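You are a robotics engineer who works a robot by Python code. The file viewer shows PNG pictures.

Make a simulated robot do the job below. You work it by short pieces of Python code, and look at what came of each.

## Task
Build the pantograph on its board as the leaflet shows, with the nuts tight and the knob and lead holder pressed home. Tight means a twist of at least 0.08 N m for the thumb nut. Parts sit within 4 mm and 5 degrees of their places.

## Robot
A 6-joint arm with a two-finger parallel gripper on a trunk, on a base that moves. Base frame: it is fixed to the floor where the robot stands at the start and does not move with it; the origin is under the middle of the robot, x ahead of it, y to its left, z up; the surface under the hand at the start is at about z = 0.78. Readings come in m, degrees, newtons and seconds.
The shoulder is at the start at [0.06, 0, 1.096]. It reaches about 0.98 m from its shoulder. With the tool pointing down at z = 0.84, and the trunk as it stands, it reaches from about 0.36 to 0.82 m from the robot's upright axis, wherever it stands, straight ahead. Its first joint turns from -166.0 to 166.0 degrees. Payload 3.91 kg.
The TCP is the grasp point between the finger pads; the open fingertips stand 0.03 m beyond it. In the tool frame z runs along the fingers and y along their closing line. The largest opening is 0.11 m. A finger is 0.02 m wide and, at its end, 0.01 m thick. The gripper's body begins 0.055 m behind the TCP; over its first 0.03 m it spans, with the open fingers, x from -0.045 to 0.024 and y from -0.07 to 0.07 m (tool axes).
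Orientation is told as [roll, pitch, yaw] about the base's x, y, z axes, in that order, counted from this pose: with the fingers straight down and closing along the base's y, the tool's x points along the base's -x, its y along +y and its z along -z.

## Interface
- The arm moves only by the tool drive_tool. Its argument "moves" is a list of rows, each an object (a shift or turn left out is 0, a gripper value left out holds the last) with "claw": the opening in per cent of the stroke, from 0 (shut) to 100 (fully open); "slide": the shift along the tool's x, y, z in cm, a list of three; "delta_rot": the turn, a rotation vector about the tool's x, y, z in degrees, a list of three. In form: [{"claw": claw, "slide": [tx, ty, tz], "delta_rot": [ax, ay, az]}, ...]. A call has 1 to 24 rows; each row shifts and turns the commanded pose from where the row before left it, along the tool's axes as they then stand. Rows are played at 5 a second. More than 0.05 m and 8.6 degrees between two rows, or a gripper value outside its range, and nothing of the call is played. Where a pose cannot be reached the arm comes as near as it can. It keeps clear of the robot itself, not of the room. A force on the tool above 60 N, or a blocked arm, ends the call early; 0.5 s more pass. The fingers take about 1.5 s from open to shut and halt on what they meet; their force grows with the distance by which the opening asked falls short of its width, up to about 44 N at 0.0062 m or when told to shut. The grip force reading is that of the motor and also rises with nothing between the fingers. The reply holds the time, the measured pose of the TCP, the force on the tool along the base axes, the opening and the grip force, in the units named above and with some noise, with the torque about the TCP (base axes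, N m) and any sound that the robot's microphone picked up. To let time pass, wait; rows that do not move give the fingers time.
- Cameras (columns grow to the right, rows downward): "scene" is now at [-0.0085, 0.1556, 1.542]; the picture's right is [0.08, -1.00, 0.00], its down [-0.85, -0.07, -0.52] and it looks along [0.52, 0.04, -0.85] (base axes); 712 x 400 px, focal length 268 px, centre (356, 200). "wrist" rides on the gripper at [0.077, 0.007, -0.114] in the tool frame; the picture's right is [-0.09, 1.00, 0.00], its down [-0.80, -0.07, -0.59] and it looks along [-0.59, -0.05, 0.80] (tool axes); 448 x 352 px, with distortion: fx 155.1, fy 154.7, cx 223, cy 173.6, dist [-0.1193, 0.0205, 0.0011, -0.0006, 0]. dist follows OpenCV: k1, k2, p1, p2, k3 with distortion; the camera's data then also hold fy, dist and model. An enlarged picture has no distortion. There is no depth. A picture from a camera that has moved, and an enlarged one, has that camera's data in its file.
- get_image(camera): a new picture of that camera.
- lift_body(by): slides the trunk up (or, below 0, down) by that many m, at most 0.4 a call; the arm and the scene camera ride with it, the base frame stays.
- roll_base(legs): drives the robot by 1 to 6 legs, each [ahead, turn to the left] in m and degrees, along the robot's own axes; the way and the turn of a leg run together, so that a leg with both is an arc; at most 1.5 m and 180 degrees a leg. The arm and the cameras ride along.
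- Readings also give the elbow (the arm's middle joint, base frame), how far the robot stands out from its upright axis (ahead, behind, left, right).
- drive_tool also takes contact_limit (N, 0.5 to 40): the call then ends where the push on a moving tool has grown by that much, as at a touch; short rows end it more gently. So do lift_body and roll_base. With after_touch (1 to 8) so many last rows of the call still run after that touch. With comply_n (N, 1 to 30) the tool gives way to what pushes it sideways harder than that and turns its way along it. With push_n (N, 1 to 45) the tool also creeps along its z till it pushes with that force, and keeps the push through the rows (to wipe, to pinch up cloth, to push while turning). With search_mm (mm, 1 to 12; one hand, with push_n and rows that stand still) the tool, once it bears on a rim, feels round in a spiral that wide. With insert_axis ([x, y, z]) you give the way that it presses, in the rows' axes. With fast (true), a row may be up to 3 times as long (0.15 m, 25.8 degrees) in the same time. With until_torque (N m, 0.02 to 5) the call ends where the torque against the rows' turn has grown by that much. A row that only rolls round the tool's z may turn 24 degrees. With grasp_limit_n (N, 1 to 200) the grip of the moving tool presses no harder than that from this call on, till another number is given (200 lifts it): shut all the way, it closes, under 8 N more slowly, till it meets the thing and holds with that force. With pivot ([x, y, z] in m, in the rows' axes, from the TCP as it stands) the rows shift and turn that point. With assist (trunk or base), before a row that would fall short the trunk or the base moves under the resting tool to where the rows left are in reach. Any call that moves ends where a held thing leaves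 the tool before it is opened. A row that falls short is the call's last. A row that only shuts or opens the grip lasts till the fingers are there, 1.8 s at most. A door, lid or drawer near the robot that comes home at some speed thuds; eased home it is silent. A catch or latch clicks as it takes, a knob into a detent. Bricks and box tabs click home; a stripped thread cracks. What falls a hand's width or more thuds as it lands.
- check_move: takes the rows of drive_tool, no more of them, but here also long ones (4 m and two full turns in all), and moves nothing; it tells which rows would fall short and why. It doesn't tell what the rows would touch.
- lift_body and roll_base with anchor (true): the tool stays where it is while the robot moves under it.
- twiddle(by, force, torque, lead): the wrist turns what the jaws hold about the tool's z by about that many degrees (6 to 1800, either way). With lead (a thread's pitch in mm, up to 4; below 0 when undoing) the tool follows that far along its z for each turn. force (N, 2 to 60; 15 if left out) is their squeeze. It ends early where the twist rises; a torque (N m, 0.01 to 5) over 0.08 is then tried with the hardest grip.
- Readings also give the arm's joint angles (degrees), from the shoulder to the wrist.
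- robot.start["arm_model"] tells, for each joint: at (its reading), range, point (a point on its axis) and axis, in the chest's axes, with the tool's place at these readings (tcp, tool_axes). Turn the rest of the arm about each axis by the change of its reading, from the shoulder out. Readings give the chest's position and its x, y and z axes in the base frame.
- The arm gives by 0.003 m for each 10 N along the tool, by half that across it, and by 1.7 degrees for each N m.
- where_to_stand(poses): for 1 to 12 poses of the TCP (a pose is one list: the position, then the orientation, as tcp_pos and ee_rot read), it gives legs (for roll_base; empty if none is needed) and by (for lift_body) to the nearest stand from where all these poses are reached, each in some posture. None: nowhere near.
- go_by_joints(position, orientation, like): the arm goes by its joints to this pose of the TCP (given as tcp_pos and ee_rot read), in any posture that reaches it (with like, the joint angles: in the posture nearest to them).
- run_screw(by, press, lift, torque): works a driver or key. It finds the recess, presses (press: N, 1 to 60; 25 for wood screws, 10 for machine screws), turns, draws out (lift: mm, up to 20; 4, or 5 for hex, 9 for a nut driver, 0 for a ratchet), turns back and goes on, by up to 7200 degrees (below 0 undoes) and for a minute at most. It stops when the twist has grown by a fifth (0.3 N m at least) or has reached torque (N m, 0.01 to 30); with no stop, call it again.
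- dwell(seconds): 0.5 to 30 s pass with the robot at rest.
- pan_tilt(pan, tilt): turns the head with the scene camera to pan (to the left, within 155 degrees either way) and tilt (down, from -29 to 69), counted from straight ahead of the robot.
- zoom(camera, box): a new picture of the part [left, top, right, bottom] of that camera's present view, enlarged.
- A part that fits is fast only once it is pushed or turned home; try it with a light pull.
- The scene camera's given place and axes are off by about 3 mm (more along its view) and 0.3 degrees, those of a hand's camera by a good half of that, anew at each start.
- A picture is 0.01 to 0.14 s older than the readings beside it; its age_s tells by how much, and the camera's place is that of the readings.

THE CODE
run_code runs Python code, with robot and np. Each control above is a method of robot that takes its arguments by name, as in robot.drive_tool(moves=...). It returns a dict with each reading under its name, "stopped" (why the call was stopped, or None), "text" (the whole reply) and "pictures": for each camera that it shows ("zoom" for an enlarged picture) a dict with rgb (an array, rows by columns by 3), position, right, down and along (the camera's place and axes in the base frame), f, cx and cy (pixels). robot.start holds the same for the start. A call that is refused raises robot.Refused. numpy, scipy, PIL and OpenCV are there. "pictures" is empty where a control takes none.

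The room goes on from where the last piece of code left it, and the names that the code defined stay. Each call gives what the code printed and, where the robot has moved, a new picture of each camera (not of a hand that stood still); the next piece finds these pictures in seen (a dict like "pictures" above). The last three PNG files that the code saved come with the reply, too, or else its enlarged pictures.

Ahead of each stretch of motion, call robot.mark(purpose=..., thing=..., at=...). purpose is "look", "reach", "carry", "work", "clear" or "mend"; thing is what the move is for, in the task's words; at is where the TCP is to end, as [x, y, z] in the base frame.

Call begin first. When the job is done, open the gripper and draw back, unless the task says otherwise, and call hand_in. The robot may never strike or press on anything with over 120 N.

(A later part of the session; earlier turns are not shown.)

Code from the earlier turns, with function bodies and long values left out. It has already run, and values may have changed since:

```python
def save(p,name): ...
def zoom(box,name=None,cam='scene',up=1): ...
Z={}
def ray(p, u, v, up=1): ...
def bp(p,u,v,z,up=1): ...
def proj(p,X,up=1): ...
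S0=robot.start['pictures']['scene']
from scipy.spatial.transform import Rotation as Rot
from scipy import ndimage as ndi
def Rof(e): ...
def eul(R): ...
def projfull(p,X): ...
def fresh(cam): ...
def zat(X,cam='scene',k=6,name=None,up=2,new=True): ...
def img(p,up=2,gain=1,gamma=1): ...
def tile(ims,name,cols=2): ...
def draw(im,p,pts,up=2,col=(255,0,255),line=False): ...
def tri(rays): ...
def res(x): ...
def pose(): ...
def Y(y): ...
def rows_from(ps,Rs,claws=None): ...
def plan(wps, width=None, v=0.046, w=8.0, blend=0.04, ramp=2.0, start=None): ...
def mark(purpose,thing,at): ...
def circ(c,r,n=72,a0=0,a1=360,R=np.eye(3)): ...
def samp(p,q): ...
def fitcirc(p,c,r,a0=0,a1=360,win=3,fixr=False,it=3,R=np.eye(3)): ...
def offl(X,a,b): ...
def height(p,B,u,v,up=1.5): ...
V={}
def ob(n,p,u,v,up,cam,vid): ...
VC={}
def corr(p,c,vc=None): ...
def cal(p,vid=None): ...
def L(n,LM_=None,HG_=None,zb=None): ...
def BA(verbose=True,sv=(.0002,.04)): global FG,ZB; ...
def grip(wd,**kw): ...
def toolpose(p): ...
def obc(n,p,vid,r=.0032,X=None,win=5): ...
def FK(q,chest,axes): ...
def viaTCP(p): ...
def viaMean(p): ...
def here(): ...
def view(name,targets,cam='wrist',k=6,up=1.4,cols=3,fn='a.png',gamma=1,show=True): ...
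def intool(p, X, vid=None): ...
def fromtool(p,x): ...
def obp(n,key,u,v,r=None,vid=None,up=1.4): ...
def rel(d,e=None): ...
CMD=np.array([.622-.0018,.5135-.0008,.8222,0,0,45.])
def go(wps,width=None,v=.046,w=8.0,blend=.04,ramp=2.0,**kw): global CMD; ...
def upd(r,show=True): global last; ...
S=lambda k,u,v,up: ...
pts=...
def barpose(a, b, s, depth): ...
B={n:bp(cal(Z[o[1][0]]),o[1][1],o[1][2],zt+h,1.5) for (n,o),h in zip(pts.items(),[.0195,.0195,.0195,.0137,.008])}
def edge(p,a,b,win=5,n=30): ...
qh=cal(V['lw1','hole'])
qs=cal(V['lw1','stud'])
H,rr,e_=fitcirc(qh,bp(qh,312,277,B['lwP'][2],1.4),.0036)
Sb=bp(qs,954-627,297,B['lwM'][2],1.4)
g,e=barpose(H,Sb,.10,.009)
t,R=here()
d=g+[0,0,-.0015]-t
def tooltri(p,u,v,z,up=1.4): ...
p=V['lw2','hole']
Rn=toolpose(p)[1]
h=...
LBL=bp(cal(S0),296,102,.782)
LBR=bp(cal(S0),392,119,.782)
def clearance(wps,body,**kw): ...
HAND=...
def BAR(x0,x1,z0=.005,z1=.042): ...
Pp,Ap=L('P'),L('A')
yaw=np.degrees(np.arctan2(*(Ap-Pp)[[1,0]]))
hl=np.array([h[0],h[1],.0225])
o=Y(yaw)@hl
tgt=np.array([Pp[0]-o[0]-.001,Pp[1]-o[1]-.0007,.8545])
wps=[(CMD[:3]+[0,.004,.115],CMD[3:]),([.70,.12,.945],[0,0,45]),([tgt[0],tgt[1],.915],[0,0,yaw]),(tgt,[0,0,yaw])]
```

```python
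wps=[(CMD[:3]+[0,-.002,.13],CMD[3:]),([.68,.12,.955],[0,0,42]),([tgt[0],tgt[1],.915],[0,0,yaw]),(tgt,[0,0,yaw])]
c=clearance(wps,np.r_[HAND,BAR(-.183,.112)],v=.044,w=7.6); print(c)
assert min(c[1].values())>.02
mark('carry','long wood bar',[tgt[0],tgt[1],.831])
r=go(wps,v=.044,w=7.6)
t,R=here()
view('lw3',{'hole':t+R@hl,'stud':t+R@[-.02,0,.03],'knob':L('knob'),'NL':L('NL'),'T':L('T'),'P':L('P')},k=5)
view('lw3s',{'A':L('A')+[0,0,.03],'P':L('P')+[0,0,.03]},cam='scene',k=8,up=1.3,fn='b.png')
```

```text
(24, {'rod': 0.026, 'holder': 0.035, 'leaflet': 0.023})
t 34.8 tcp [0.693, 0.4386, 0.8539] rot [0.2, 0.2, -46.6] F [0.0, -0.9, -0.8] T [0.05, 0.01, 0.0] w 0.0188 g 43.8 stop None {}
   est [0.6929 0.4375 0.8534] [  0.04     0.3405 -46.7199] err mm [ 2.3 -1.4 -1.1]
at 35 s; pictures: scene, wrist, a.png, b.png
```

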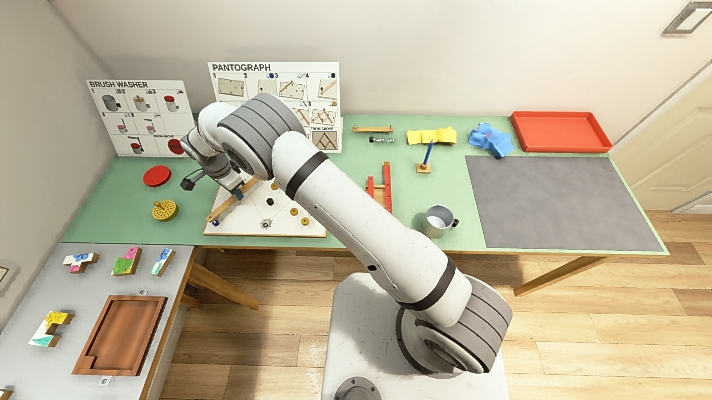

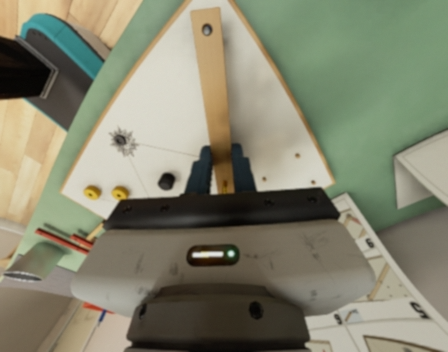

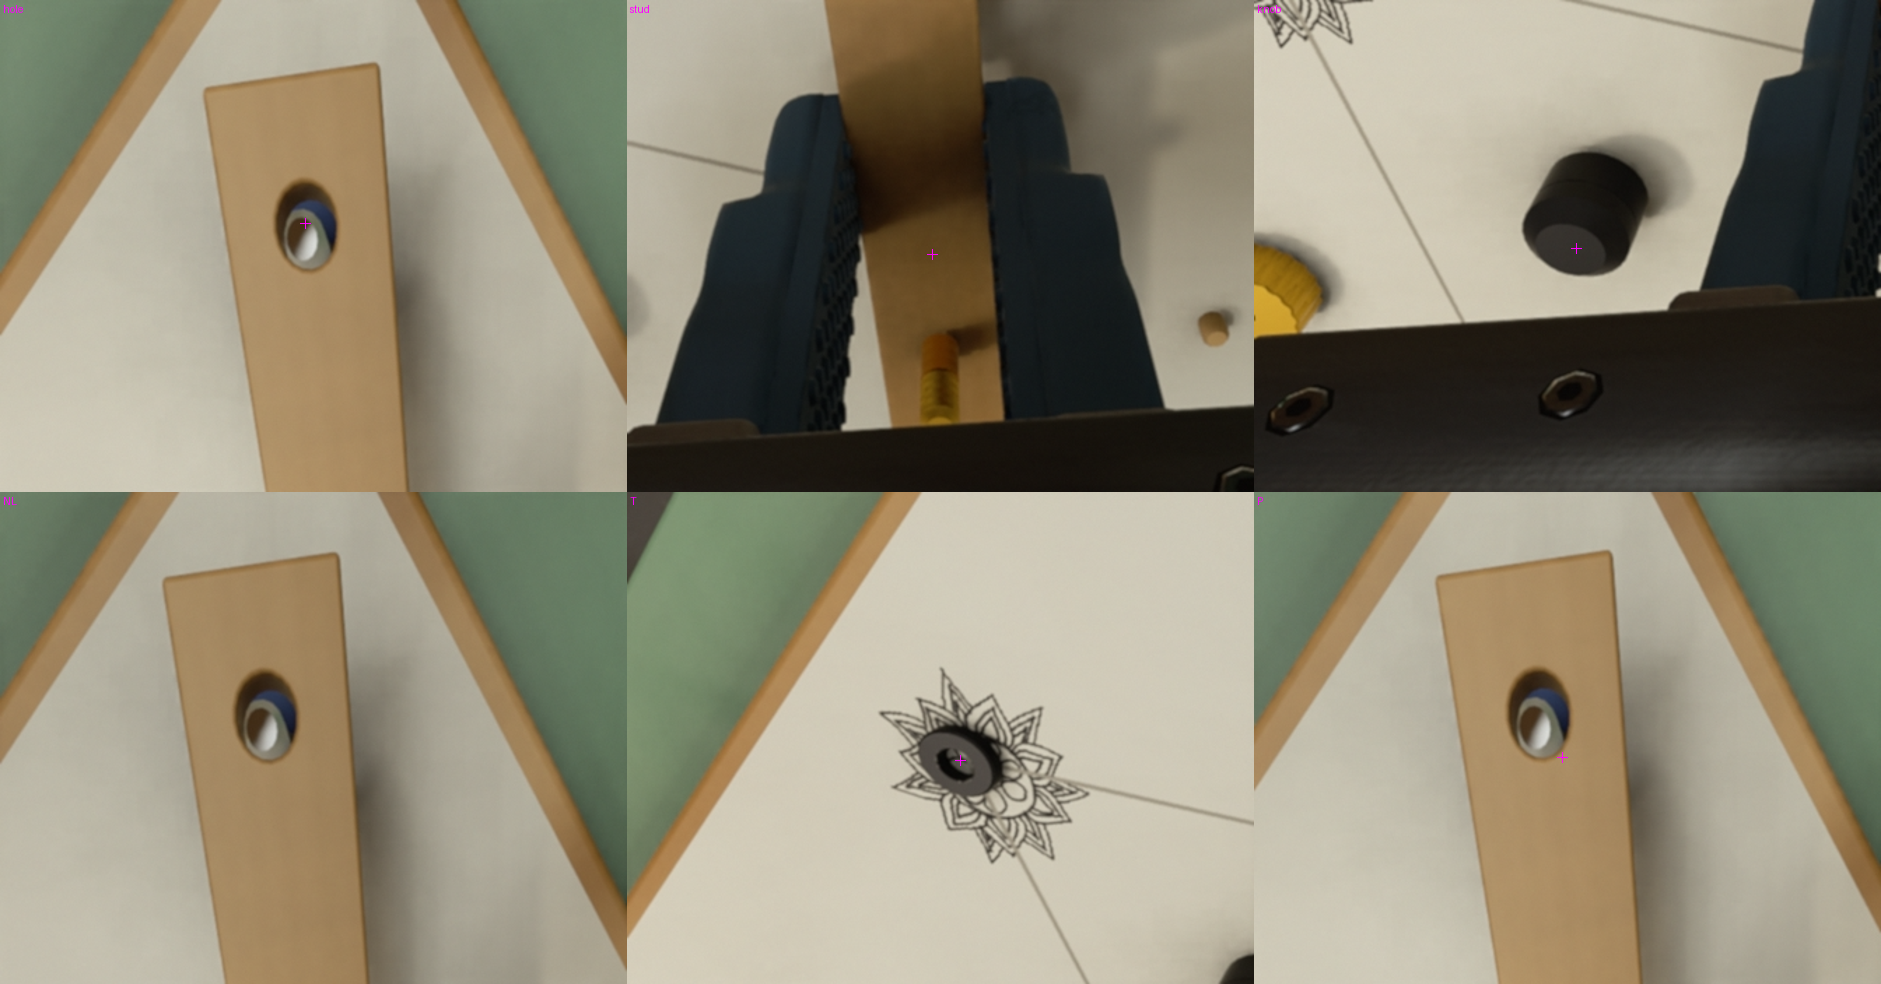

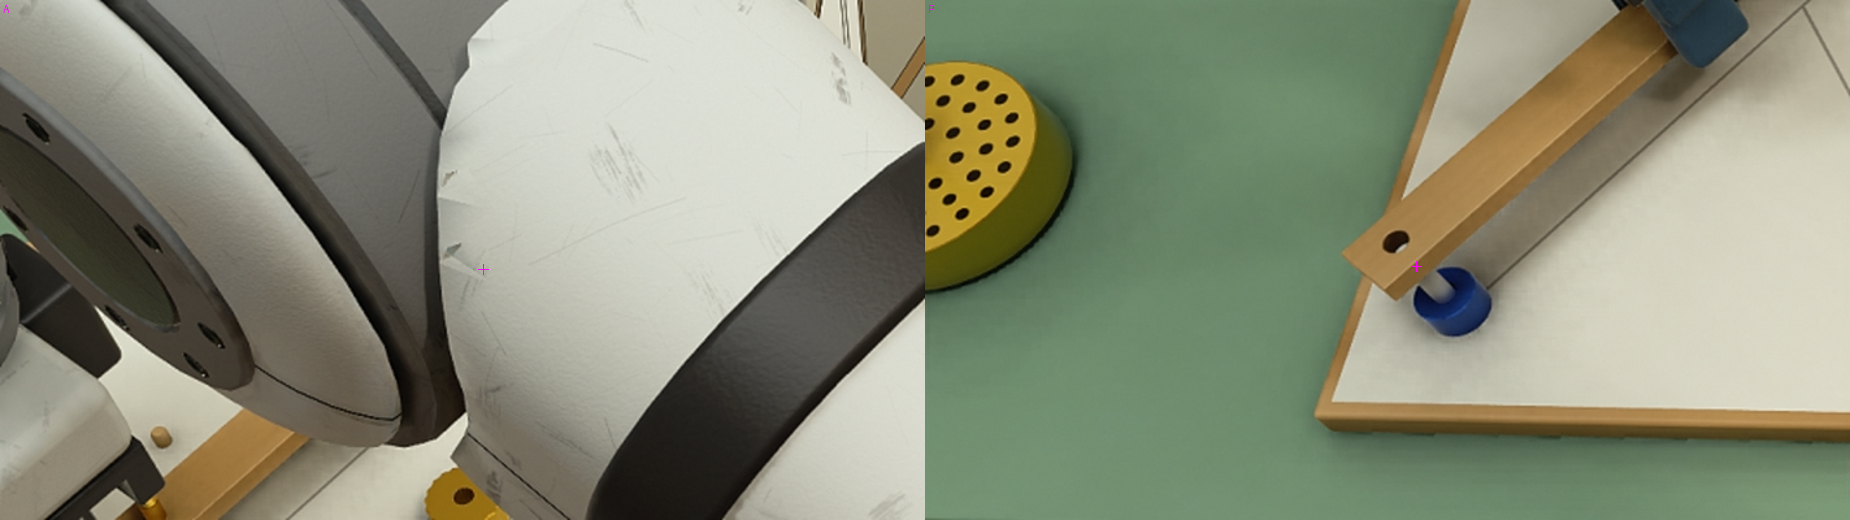

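```python
vid='lw3'
obp('Ptop',(vid,'hole'),303.5,239); obp('T',(vid,'T'),955,764); obp('knob',(vid,'knob'),1570,250,.007)
view(vid,{'nut3b':L('nut3b'),'nut4':L('nut4')},k=6,show=False)
obc('nut3b',V[vid,'nut3b'],vid); obc('nut4',V[vid,'nut4'],vid)
BA(sv=(.0006,.04))
def vpose(p,vid):
    t,R=toolpose(p); Q=Rot.from_rotvec(VC[vid][3:]).as_matrix(); return p['position']+VC[vid][:3]+Q@(t-p['position']),Q@R
p=V[vid,'hole']; t,R=vpose(p,vid)
X,rr,_=fitcirc(cal(p),fromtool(p,hl),.0036,R=toolpose(p)[1]); h=intool(p,X); s=tooltri(V[vid,'stud'],939.5-627,346,.0225)
Hw=t+R@h; Sw=t+R@s; Pq=bp(cal(p,vid),303.5,239,L('Ptop')[2],1.4)
ang=lambda d:np.degrees(np.arctan2(d[1],d[0]))
print(h*1000,s*1000,'offset',(Pq-Hw)*1000,'bar yaw',ang(Sw-Hw),'target',ang(L('A')-L('P')),'tool',eul(R),'slope',(Sw-Hw)[2]*1000)
tile([img(V[vid,'nut3b'],.5)],'a.png',1)
```

```text
knob [0.6679 0.3428 0.81  ] d 13.93 e 0.03
nut3b [0.6185 0.269  0.8008] d 6.34 e 0.03
nut4 [0.5773 0.237  0.8008] d 6.19 e 0.05
scene [-0.51 -1.78 -5.48] [-0.01 -0.26  0.12] wrist [ 0.93 -0.92  0.41] [-0.07 -0.17  0.01] sd [0.17 0.57 1.06] [0.07 0.05 0.05]
ZB 0.7914 +- 0.0012 fg [0.0097 0.0301 0.0007] od [ 0.0004 -0.0002  0.0009] {'nut': 11.0, 'spacer': 12.1, 'orange': 12.0, 'ring': 3.8, 'post': 30.3, 'htop': 79.9, 'knob': 20.0, '0': 0.0}
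rms px 0.53 [('P', 's1', 1.6), ('knob', 's1', 2.3)]
view corr max {'g2o': (0.27, 0.03), 'g3o': (0.96, 0.02), 'gso': (0.62, 0.04), 'h1': (0.58, 0.03), 'lw3': (0.85, 0.06), 'ps1': (0.46, 0.02), 'ps2': (0.14, 0.01), 's0': (0.11, 0.03), 's1': (0.19, 0.01), 's2': (0.15, 0.01), 'w0': (0.65, 0.05)}
[102.6809  -0.5392  22.5   ] [-33.2227   0.0322  22.5   ] offset [ -1.6546  -0.0958 -10.4975] bar yaw -46.42409657564888 target -46.69009604741989 tool [  0.0574   0.3384 -46.665 ] slope -0.8021255158924268
at 35 s; pictures: a.png
```

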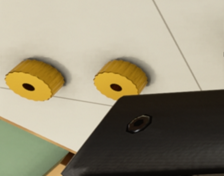

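```python
def adj(h,d,rv=(0,0,0)):
    # commanded pose that shifts the tool point h by d (world) and turns about it by rv (world, degrees)
    R=Rof(CMD[3:]); R2=Rot.from_rotvec(np.radians(rv)).as_matrix()@R; e=eul(R2); e[2]+=360*np.round((CMD[5]-e[2])/360)
    return CMD[:3]+R@h-R2@h+np.asarray(d),e
d=Pq-Hw; lat=np.array([-np.sin(np.radians(yaw)),np.cos(np.radians(yaw)),0])
p1,e1=adj(h,[d[0],d[1],-.001],np.array([0,0,-.25])-.3*lat)
print(p1,e1)
r=go([(p1,e1),(p1+[0,0,-.024],e1)],v=.0035,blend=.001,ramp=1,contact_limit=4)
t,R=here()
view('lw4',{'hole':t+R@hl},k=5)
view('lw4s',{'A':L('A')+[-.03,.03,.01],'P':L('P')+[0,0,.02]},cam='scene',k=8,up=1.3,fn='b.png')
```

```text
[0.6885 0.4386 0.854 ] [  0.0007  -0.3    -46.926 ]
t 37.1 tcp [0.6898, 0.4397, 0.8332] rot [-0.2, -0.2, -46.8] F [0.2, -0.2, -0.3] T [-0.01, 0.01, 0.03] w 0.0188 g 44.1 stop stopped in row 9: the force on the tool changed by as much as was asked; the commanded pose now lies on the row's line, as far along as the tool got {}
   est [0.6903 0.4386 0.8335] [ -0.2152  -0.2777 -46.7473] err mm [1.8 0.  3.4]
at 37 s; pictures: scene, wrist, a.png, b.png
```

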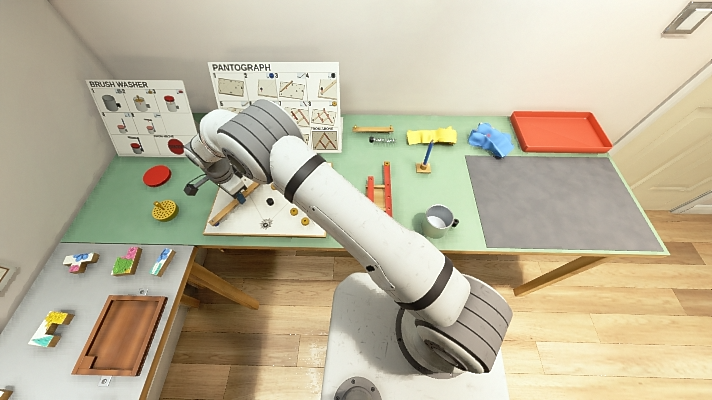

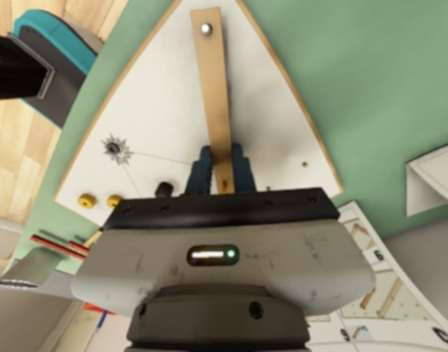

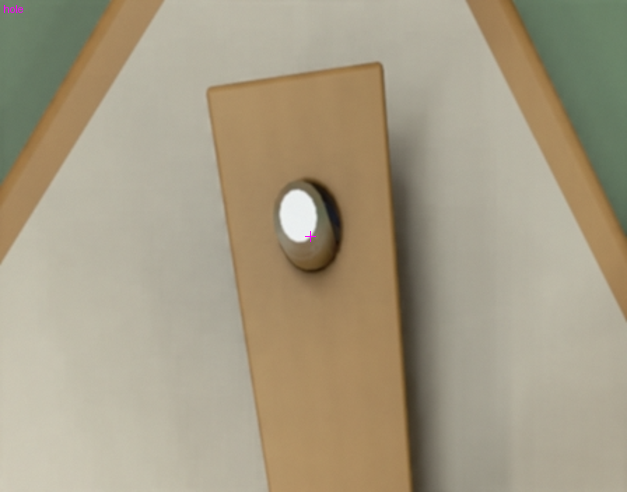

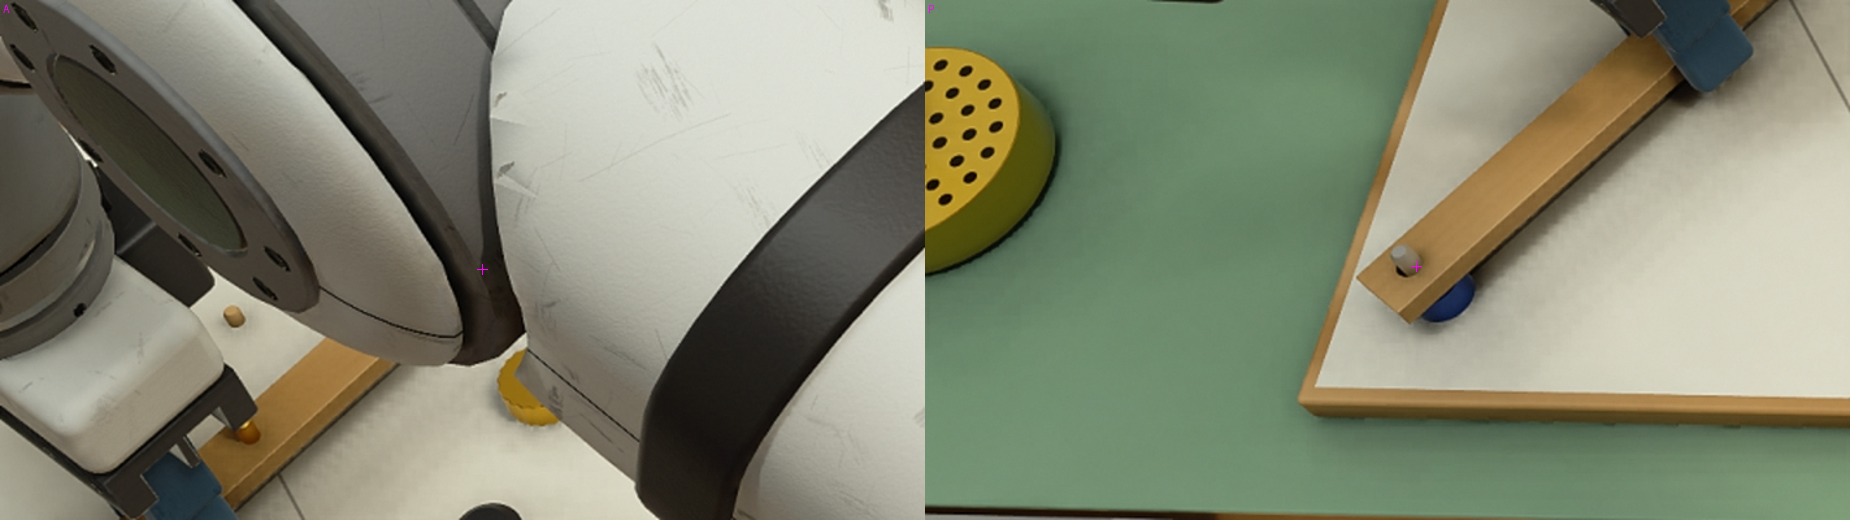

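```python
mark('clear','long wood bar',CMD[:3]+[0,0,.03]); grip(.038)
X=L('knob'); tgt=np.array([X[0]-.001,X[1]-.0005,.8235])
mark('reach','knob',tgt)
r=go([(CMD[:3]+[0,0,.045],[0,0,-44]),([tgt[0],tgt[1],.872],[0,0,-3]),(tgt,[0,0,0])],v=.03,blend=.02)
view('gk',{'knob':X-[0,0,.008],'T':L('T'),'P':L('Ptop')},k=5,gamma=.7)
view('gks',{'A':L('A')+[0,0,.02],'P':L('P')+[0,0,.02]},cam='scene',k=8,up=1.3,fn='b.png')
```

```text
t 38.0 tcp [0.6902, 0.4392, 0.8358] rot [-0.2, -0.2, -47.4] F [0.9, 0.3, 0.2] T [0.01, 0.0, 0.0] w 0.0377 g 0.0 stop None {'mean force': [-0.2, -0.35, -0.27]}
t 40.4 tcp [0.6685, 0.3428, 0.8262] rot [0.1, 0.2, -0.4] F [0.3, 0.2, -0.6] T [0.01, -0.01, 0.01] w 0.0377 g 0.0 stop None {}
   est [0.6695 0.3429 0.8256] [ 0.0758  0.1688 -0.4251] err mm [ 2.9 -0.1  2.1]
at 40 s; pictures: scene, wrist, a.png, b.png
```

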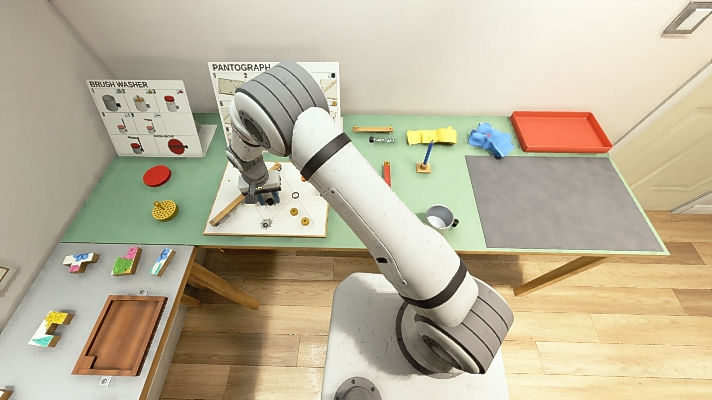

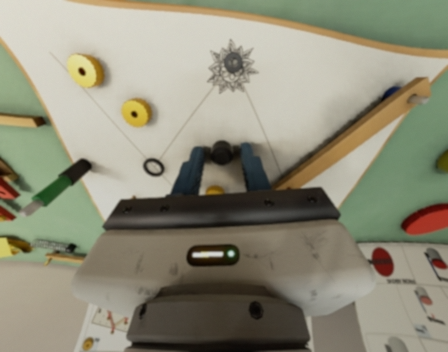

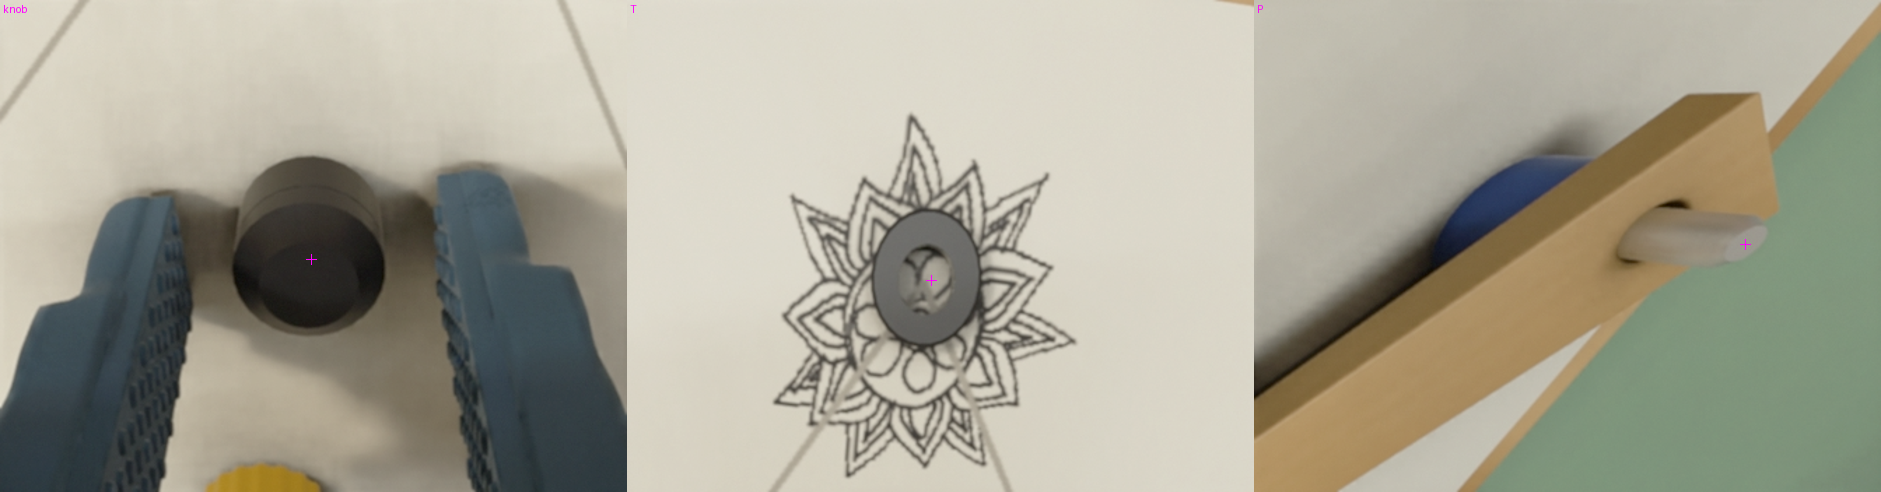

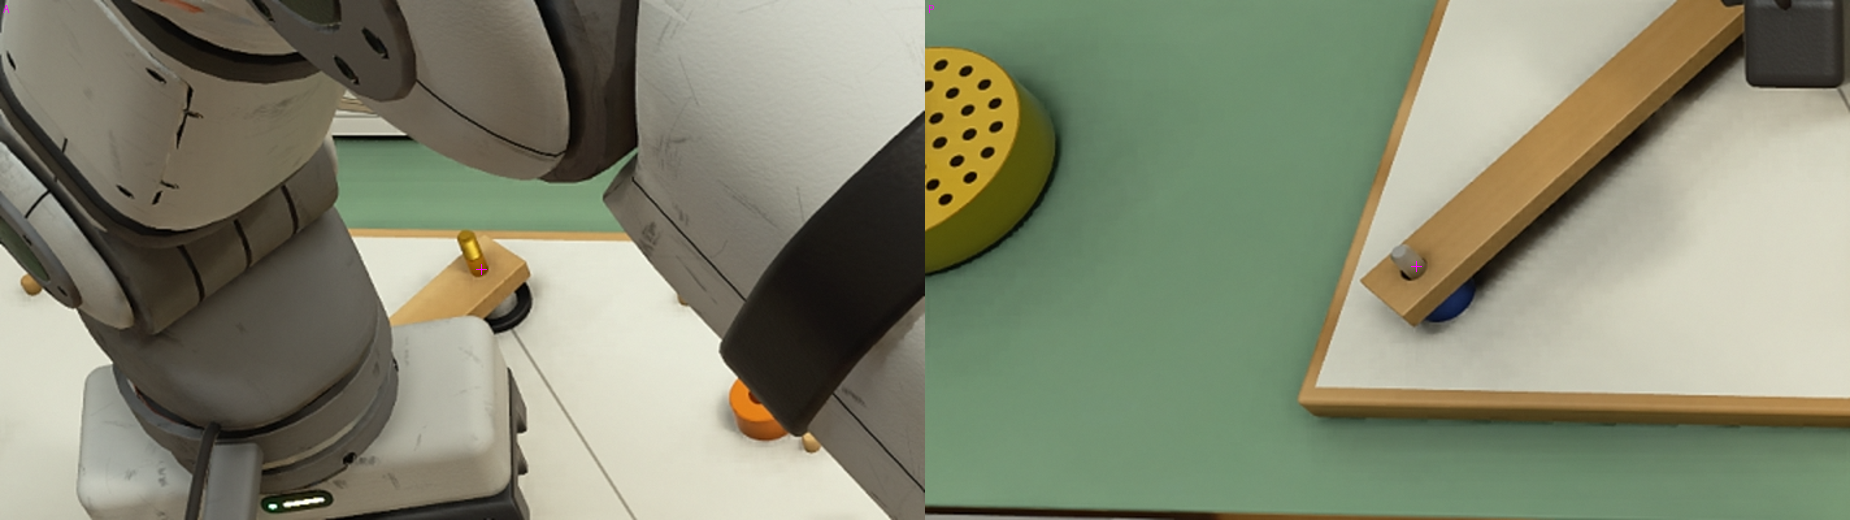

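```python
vid='gk'
obp('T',(vid,'T'),926,278,.0073); obp('knob',(vid,'knob'),308,285,.007); obp('Ptop',(vid,'P'),1745,242.5)
view(vid,{'nut3b':L('nut3b'),'nut4':L('nut4'),'B':L('B')},k=5,show=False)
obc('nut3b',V[vid,'nut3b'],vid,win=7); obc('nut4',V[vid,'nut4'],vid,win=7); obc('Bring',V[vid,'B'],vid,r=.0124)
BA(sv=(.0006,.04))
t,R=vpose(V[vid,'knob'],vid); kt=R.T@(L('knob')-t); print('knob top in tool',kt*1000,t)
def sync(t=None,a=.6):
    global CMD
    t2,R=here(); e=eul(R); e[2]+=360*np.round((CMD[5]-e[2])/360)
    CMD=np.r_[t2 if t is None else t,CMD[3:]*(1-a)+e*a]
sync(t)
r=grip(.012)
view('gkc',{'knob':X-[0,0,.008]},k=6,show=False); p=V['gkc','knob']
Xk,rr,e_=fitcirc(cal(p),fromtool(p,[kt[0],0,kt[2]]),.007); held=intool(p,Xk); print(held*1000,rr,e_)
if .018<r['width']<.024:
    z=CMD[2]; Pp=L('P'); o=Y(43)@held; tgt=[Pp[0]-o[0],Pp[1]-o[1],z+.036]
    mark('carry','knob',[tgt[0],tgt[1],z+.02])
    r=go([(CMD[:3]+[0,0,.058],[0,0,2]),([tgt[0],tgt[1],z+.058],[0,0,43]),(tgt,[0,0,43])],v=.032,blend=.02)
    view('pk1',{'P':Pp+[0,0,.025],'NL':L('NL'),'T':L('T')},k=5.5,gamma=.8)
```

```text
T [0.5892 0.36   0.7952] d 14.88 e 0.05
knob [0.6676 0.3431 0.8114] d 13.98 e 0.04
nut3b [0.618  0.2694 0.8024] d 6.57 e 0.02
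nut4 [0.5769 0.2375 0.8024] d 6.54 e 0.03
Bring [0.6817 0.2622 0.7952] d 24.58 e 0.08
scene [-0.16 -1.75 -5.49] [-0.   -0.27  0.12] wrist [ 1.03 -0.97  0.25] [-0.09 -0.2   0.  ] sd [0.16 0.56 1.02] [0.05 0.04 0.05]
ZB 0.7915 +- 0.0011 fg [0.0097 0.0301 0.0008] od [ 0.0005 -0.0002  0.0008] {'nut': 11.0, 'spacer': 12.1, 'orange': 12.0, 'ring': 3.8, 'post': 30.3, 'htop': 79.9, 'knob': 20.0, '0': 0.0}
rms px 0.53 [('P', 's1', 1.6), ('knob', 's1', 2.3)]
view corr max {'g2o': (0.32, 0.03), 'g3o': (0.92, 0.02), 'gk': (0.43, 0.03), 'gso': (0.63, 0.05), 'h1': (0.65, 0.04), 'lw3': (0.69, 0.07), 'ps1': (0.52, 0.02), 'ps2': (0.11, 0.01), 's0': (0.09, 0.03), 's1': (0.19, 0.01), 's2': (0.14, 0.01), 'w0': (0.56, 0.04)}
knob top in tool [ 2.0352  0.156  14.1645] [0.6697 0.3432 0.8257]
t 41.1 tcp [0.6684, 0.3425, 0.826] rot [0.1, 0.2, -0.4] F [0.5, 0.4, -0.6] T [0.01, 0.01, 0.02] w 0.0205 g 39.3 stop None {'mean force': [0.22, 0.04, -0.37]}
[ 1.8066  0.0027 14.1637] 0.007007451865547802 0.040167747006024435
t 43.5 tcp [0.6201, 0.5144, 0.8616] rot [0.0, -0.3, 42.9] F [0.3, 0.3, 0.4] T [-0.01, -0.01, -0.02] w 0.0205 g 39.9 stop None {}
   est [0.62   0.5143 0.8611] [-0.0664 -0.1555 42.9314] err mm [-1.7  0.7 -0.6]
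at 43 s; pictures: scene, wrist, a.png
```

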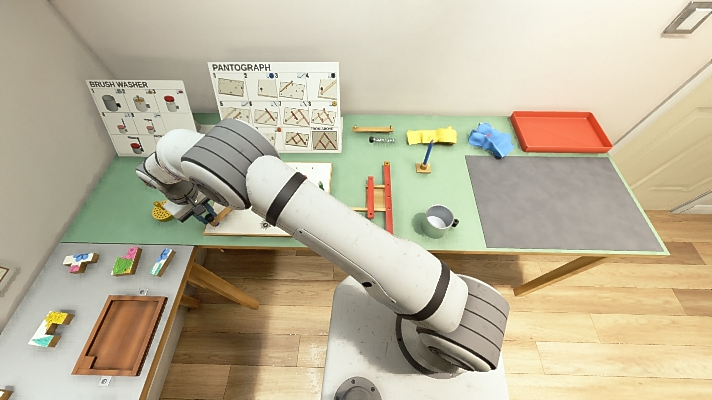

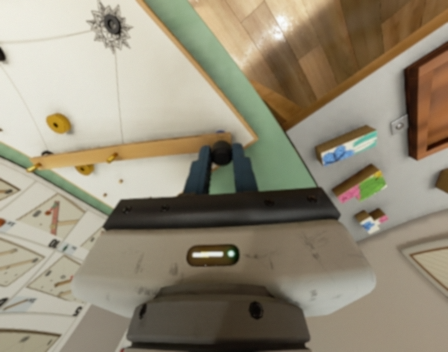

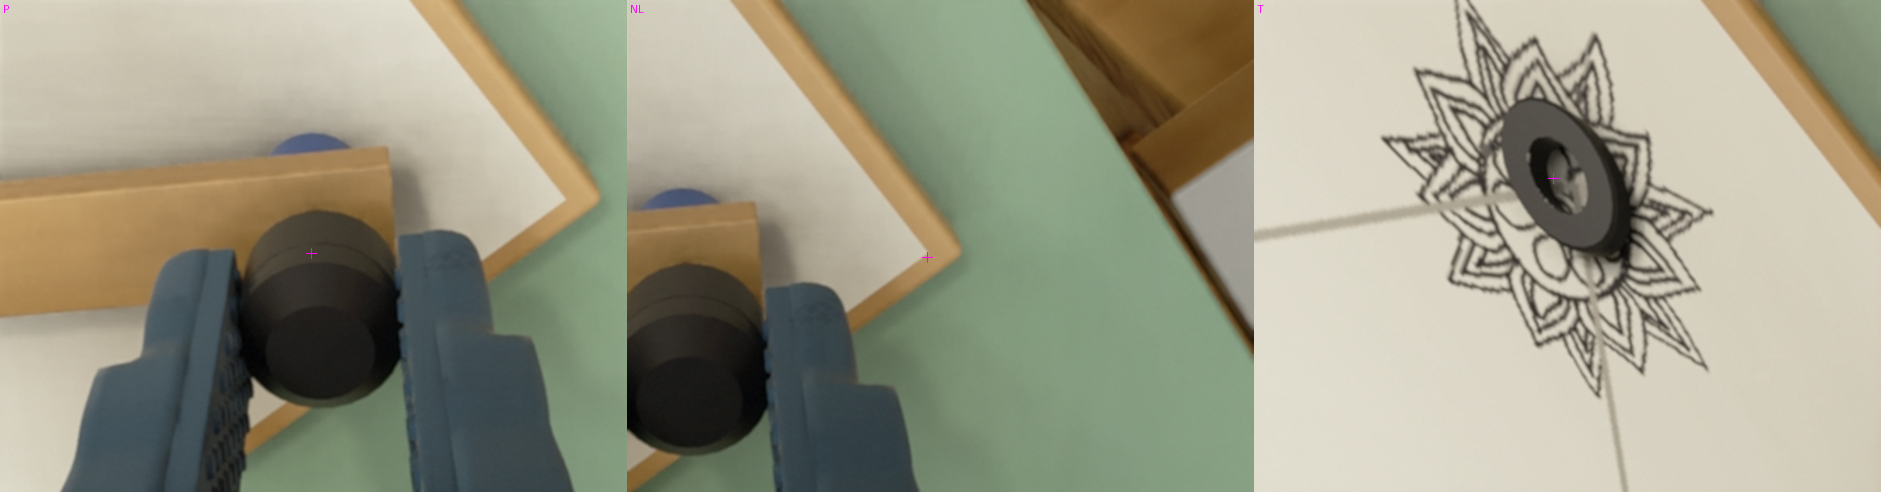

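```python
vid='pk1'
obp('NL',(vid,'P'),567,199); obp('T',(vid,'T'),1558,173,.0073)
view(vid,{'nut2b':L('nut2b')},k=5,show=False); obc('nut2b',V[vid,'nut2b'],vid,win=7)
BA(False,sv=(.0006,.04))
p=V[vid,'P']; t,R=vpose(p,vid)
Xk,rr,e_=fitcirc(cal(p),fromtool(p,held),.007); hk=intool(p,Xk)+[0,0,.02]
d=L('Ptop')-(t+R@hk); print(VC[vid]*1000,hk*1000,'offset',d*1000)
if np.linalg.norm(d[:2])<.0035:
    mark('work','knob',t+[d[0],d[1],d[2]-.010])
    r=go([rel([d[0],d[1],-.001]),rel([d[0],d[1],d[2]-.0125])],v=.003,blend=.001,ramp=1,contact_limit=5)
    print('went down',(t-here()[0])*1000)
    view('pk2',{'P':Pp+[0,0,.025]},k=5.5,gamma=.8)
    view('pk2s',{'P':Pp+[0,0,.025]},cam='scene',k=12,up=1,fn='b.png')
```

```text
T [0.5887 0.3608 0.7953] d 14.30 e 0.08
nut2b [0.727  0.3296 0.8025] d 6.38 e 0.03
[ 0.4033  0.0482  0.7217  0.1065 -0.2086 -0.6989] [ 1.8149  0.064  34.1636] offset [ 1.1329 -0.8001 -6.0238]
t 45.7 tcp [0.6211, 0.5122, 0.8454] rot [0.0, -0.1, 42.9] F [0.9, 0.6, 0.6] T [0.01, 0.08, 0.05] w 0.0204 g 39.9 stop stopped in row 8: the force on the tool changed by as much as was asked; the commanded pose now lies on the row's line, as far along as the tool got {'heard': 'snap'}
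   est [0.6215 0.5132 0.846 ] [ 0.0143 -0.1813 42.9156] err mm [-1.3  0.4  2.8]
went down [-1.1101  1.0989 15.8775]
at 46 s; pictures: scene, wrist, a.png, b.png
```

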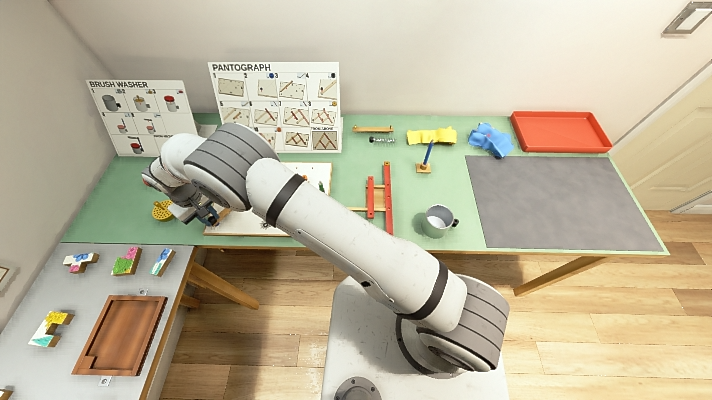

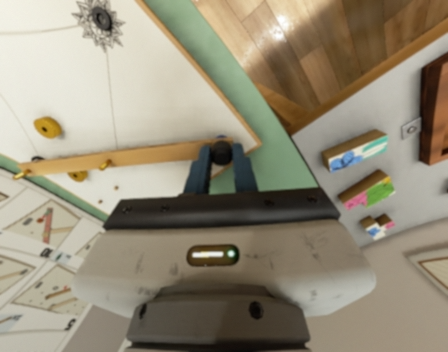

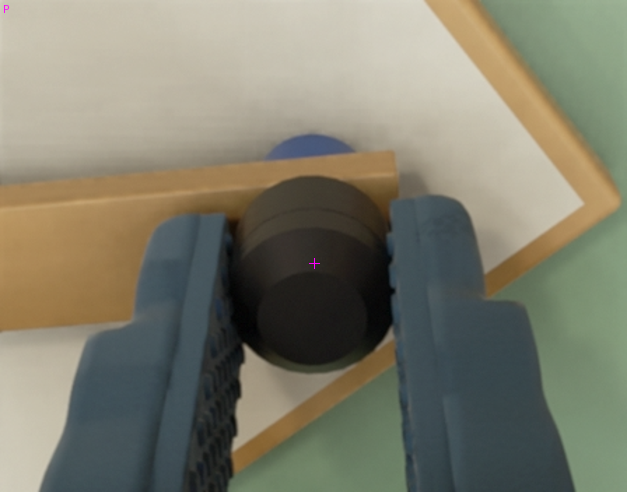

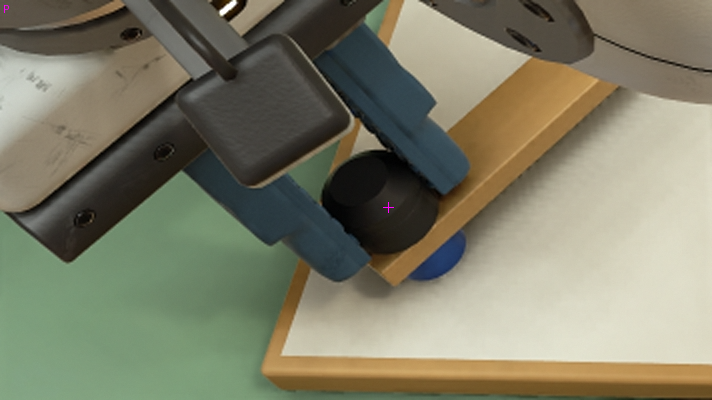

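```python
def zrows(dzs,**kw):
    global CMD
    r=upd(robot.drive_tool(moves=[{'slide':[0,0,float(z)/10]} for z in dzs],**kw))
    if not r['stopped']: CMD[:3]+=Rof(CMD[3:])[:,2]*sum(dzs)/1000
    else: CMD[2]=here()[0][2]
    print('   est',here()[0]); return r
r=zrows([2,2,1,0,0])
r=zrows([-3,-2,-1.3,0,0,0])
```

```text
t 46.7 tcp [0.6211, 0.5121, 0.8454] rot [0.1, -0.3, 42.8] F [-0.9, -1.9, 9.1] T [0.01, 0.11, 0.01] w 0.0204 g 39.1 stop None {'mean force': [0.24, -1.17, 8.48]}
   est [0.622  0.5128 0.8453]
t 48.0 tcp [0.6211, 0.5121, 0.8454] rot [0.2, -0.3, 42.8] F [1.1, -0.7, -2.1] T [0.13, 0.11, 0.05] w 0.0204 g 39.5 stop None {'mean force': [0.09, -0.49, -1.44]}
   est [0.622  0.5128 0.8453]
at 48 s; pictures: scene, wrist
```

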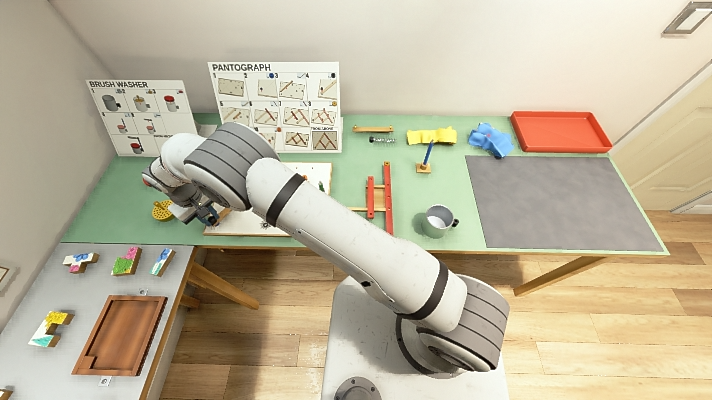

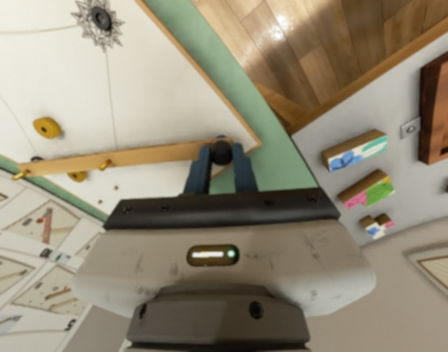

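```python
zt=.7805
B={n:bp(cal(Z[o[1][0]]),o[1][1],o[1][2],zt+h_,1.5) for (n,o),h_ in zip(pts.items(),[.0195,.0195,.0195,.0137,.008])}
print(B)
g,e=barpose(B['swB'],B['swT'],.0675,.009); print(g,e)
mark('clear','knob',CMD[:3]+[0,0,.05]); grip(.036); sync()
wps=[(CMD[:3]+[0,0,.075],[0,0,43]),([.80,.03,.935],[0,0,72]),(g+[-.008,0,.085],e),(g+[0,0,.028],e)]
c=clearance(wps,HAND); m=robot.check_move(moves=plan(wps,start=CMD))['text']; print(c,m)
assert min(c[1].values())>.03 and m.startswith('every')
mark('reach','short wood bar',g)
r=go(wps,width=.036)
view('sw1',{'B':B['swB'],'T':B['swT']-[0,.02,0]},k=5)
view('sw1s',{'A':L('A')+[-.02,.02,.01],'M':L('M')+[0,0,.02],'P':L('P')+[0,0,.02],'sw':g-[0,0,.01]},cam='scene',k=9,up=1.3,fn='b.png',cols=2)
```

```text
{'swT': array([0.9442, 0.0128, 0.8   ]), 'swB': array([ 0.9181, -0.1203,  0.8   ]), 'lwA': array([0.8468, 0.0454, 0.8   ]), 'lwM': array([ 0.8195, -0.0871,  0.7942]), 'lwP': array([ 0.7917, -0.219 ,  0.7885])}
[ 0.9311 -0.0541  0.821 ] [ 0.     -0.     78.8962]
t 48.8 tcp [0.6216, 0.5144, 0.8472] rot [-0.1, 0.1, 42.9] F [-0.1, 0.7, -0.5] T [0.0, 0.02, 0.02] w 0.0357 g 0.1 stop None {'mean force': [-0.11, -0.47, -1.01]}
(19, {'rod': 0.154, 'holder': 0.062, 'leaflet': 0.044}) every row is in reach
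t 53.1 tcp [0.9313, -0.0555, 0.8503] rot [0.0, -0.3, 79.3] F [0.0, -0.5, 0.6] T [0.02, 0.0, 0.0] w 0.0357 g 0.0 stop None {}
   est [ 0.9317 -0.0549  0.8502] [-0.0026 -0.2537 79.1869] err mm [ 0.6 -0.8  1.2]
at 53 s; pictures: scene, wrist, a.png, b.png
```

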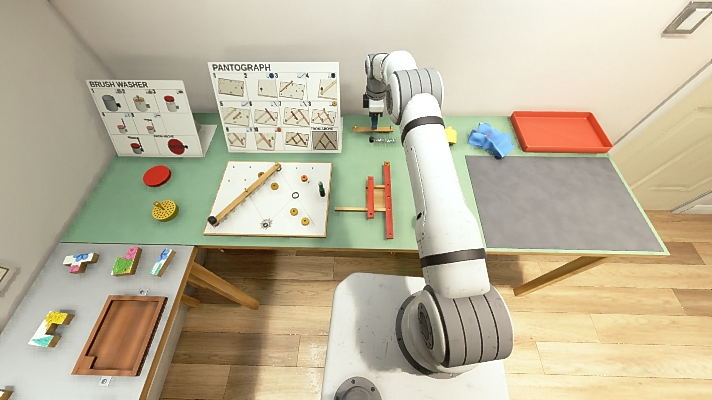

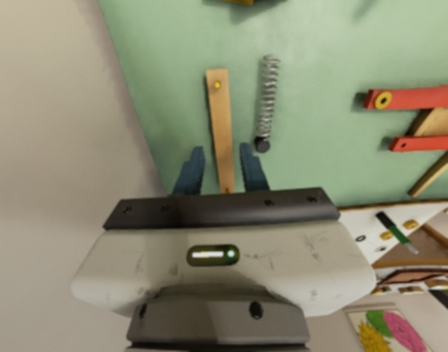

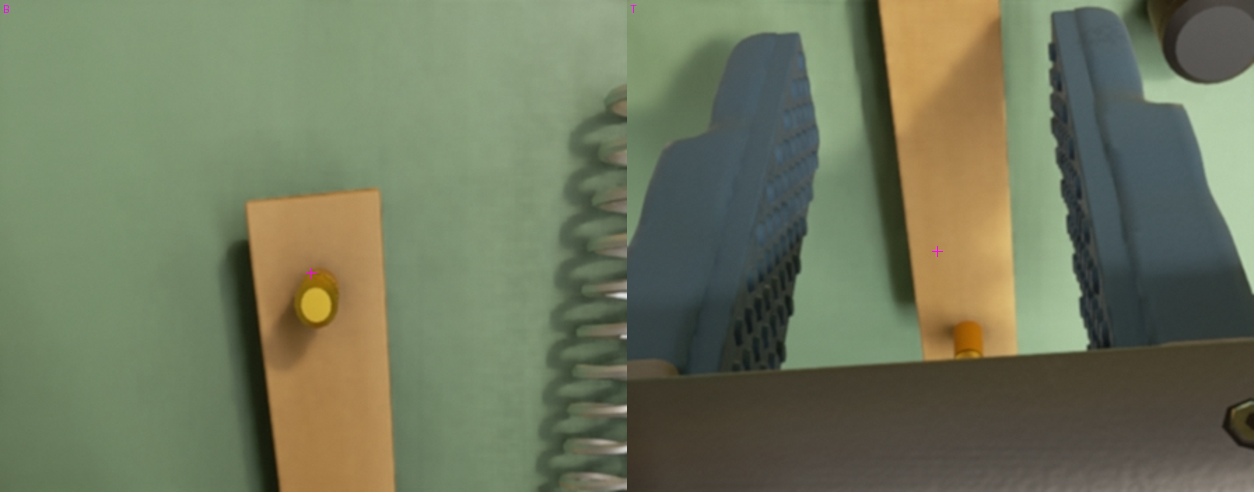

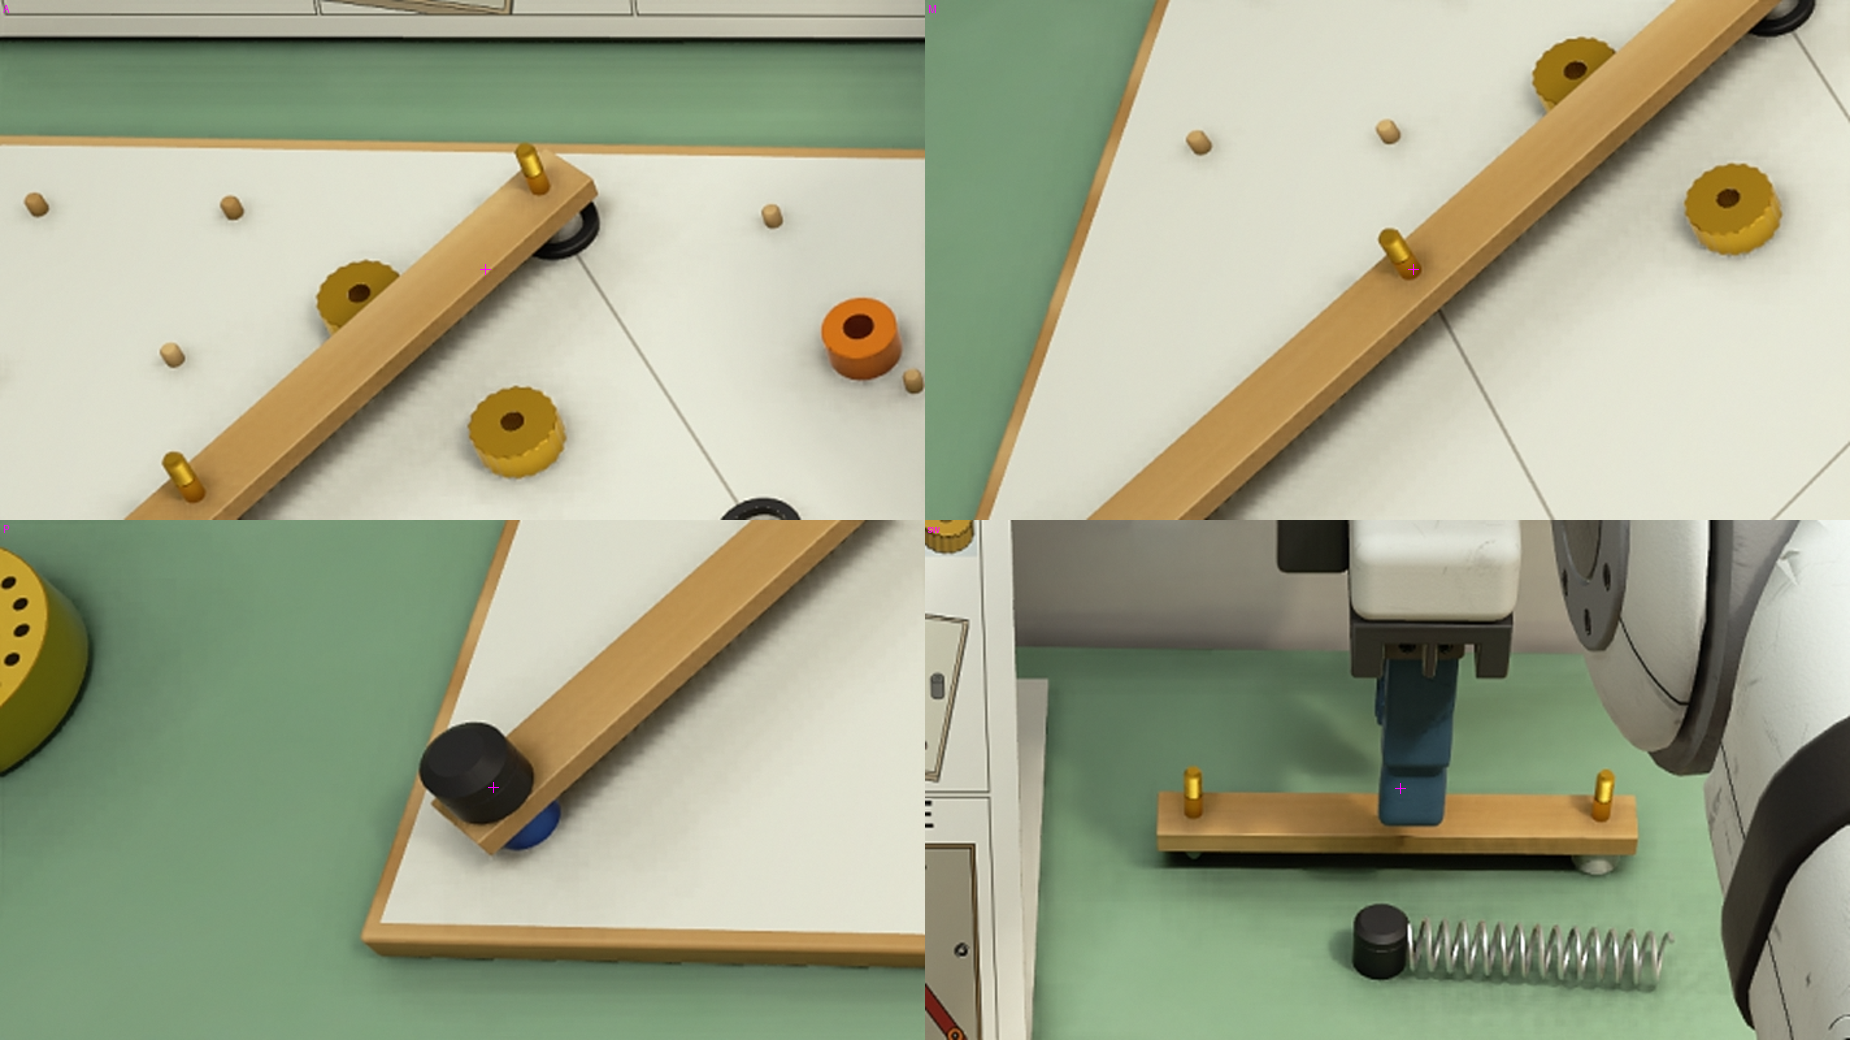

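```python
pB,pT=V['sw1','B'],V['sw1','T']
for z in (.048,.05,.052):
    b=tooltri(pB,316.5,305,z-.018); tt=tooltri(pT,967.5-627,330,z); print(z,b*1000,tt*1000,np.linalg.norm((b-tt)[:2]),np.linalg.norm(tooltri(pB,246,202,z)-tooltri(pB,380.5,188.5,z)))
zz=np.linspace(.045,.055,101); z=zz[np.argmin([abs(np.linalg.norm((tooltri(pB,316.5,305,z-.018)-tooltri(pT,340.5,330,z))[:2])-.135) for z in zz])]
b=tooltri(pB,316.5,305,z-.018)+[0,0,.018]; tt=tooltri(pT,340.5,330,z); t,R=toolpose(pB)
d=R@((b+tt)/2-[0,0,.019]); print(z,d*1000,ang(R@(tt-b)))
assert abs(z-.05)<.004
r=go([rel(d,CMD[3:]+[0,.15,ang(R@(tt-b))-eul(R)[2]])],v=.012,ramp=1)
r=grip(.012)
t,R=here(); view('sw2',{'B':t+R@[.0675,0,.019],'T':t+R@[-.03,0,.019]},k=5)
```

```text
0.048 [64.7816  2.262  30.    ] [-67.7028   1.1208  48.    ] 0.1324893539329728 0.019508447691835993
0.05 [64.5866  2.1751 32.    ] [-69.5188   1.0294  50.    ] 0.13411030774815388 0.019750341884767243
0.052 [64.3916  2.0882 34.    ] [-71.3348   0.9381  52.    ] 0.1357312622210443 0.019992236077698483
0.0511 [ -0.9312   3.3962 -32.0864] 78.6995923204241
t 54.4 tcp [0.9293, -0.0513, 0.8168] rot [-0.1, -0.3, 78.8] F [-0.1, 0.1, 0.3] T [0.0, 0.03, 0.01] w 0.0357 g 0.1 stop None {}
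   est [ 0.9307 -0.0504  0.8169] [-0.0096 -0.3384 78.7524] err mm [ 0.5  0.2 -0. ]
t 55.2 tcp [0.9298, -0.0515, 0.8167] rot [0.0, 0.2, 78.7] F [-0.1, 0.0, 0.8] T [-0.03, -0.01, -0.02] w 0.0191 g 32.2 stop None {'mean force': [-0.06, 0.04, 0.18]}
at 55 s; pictures: scene, wrist, a.png
```

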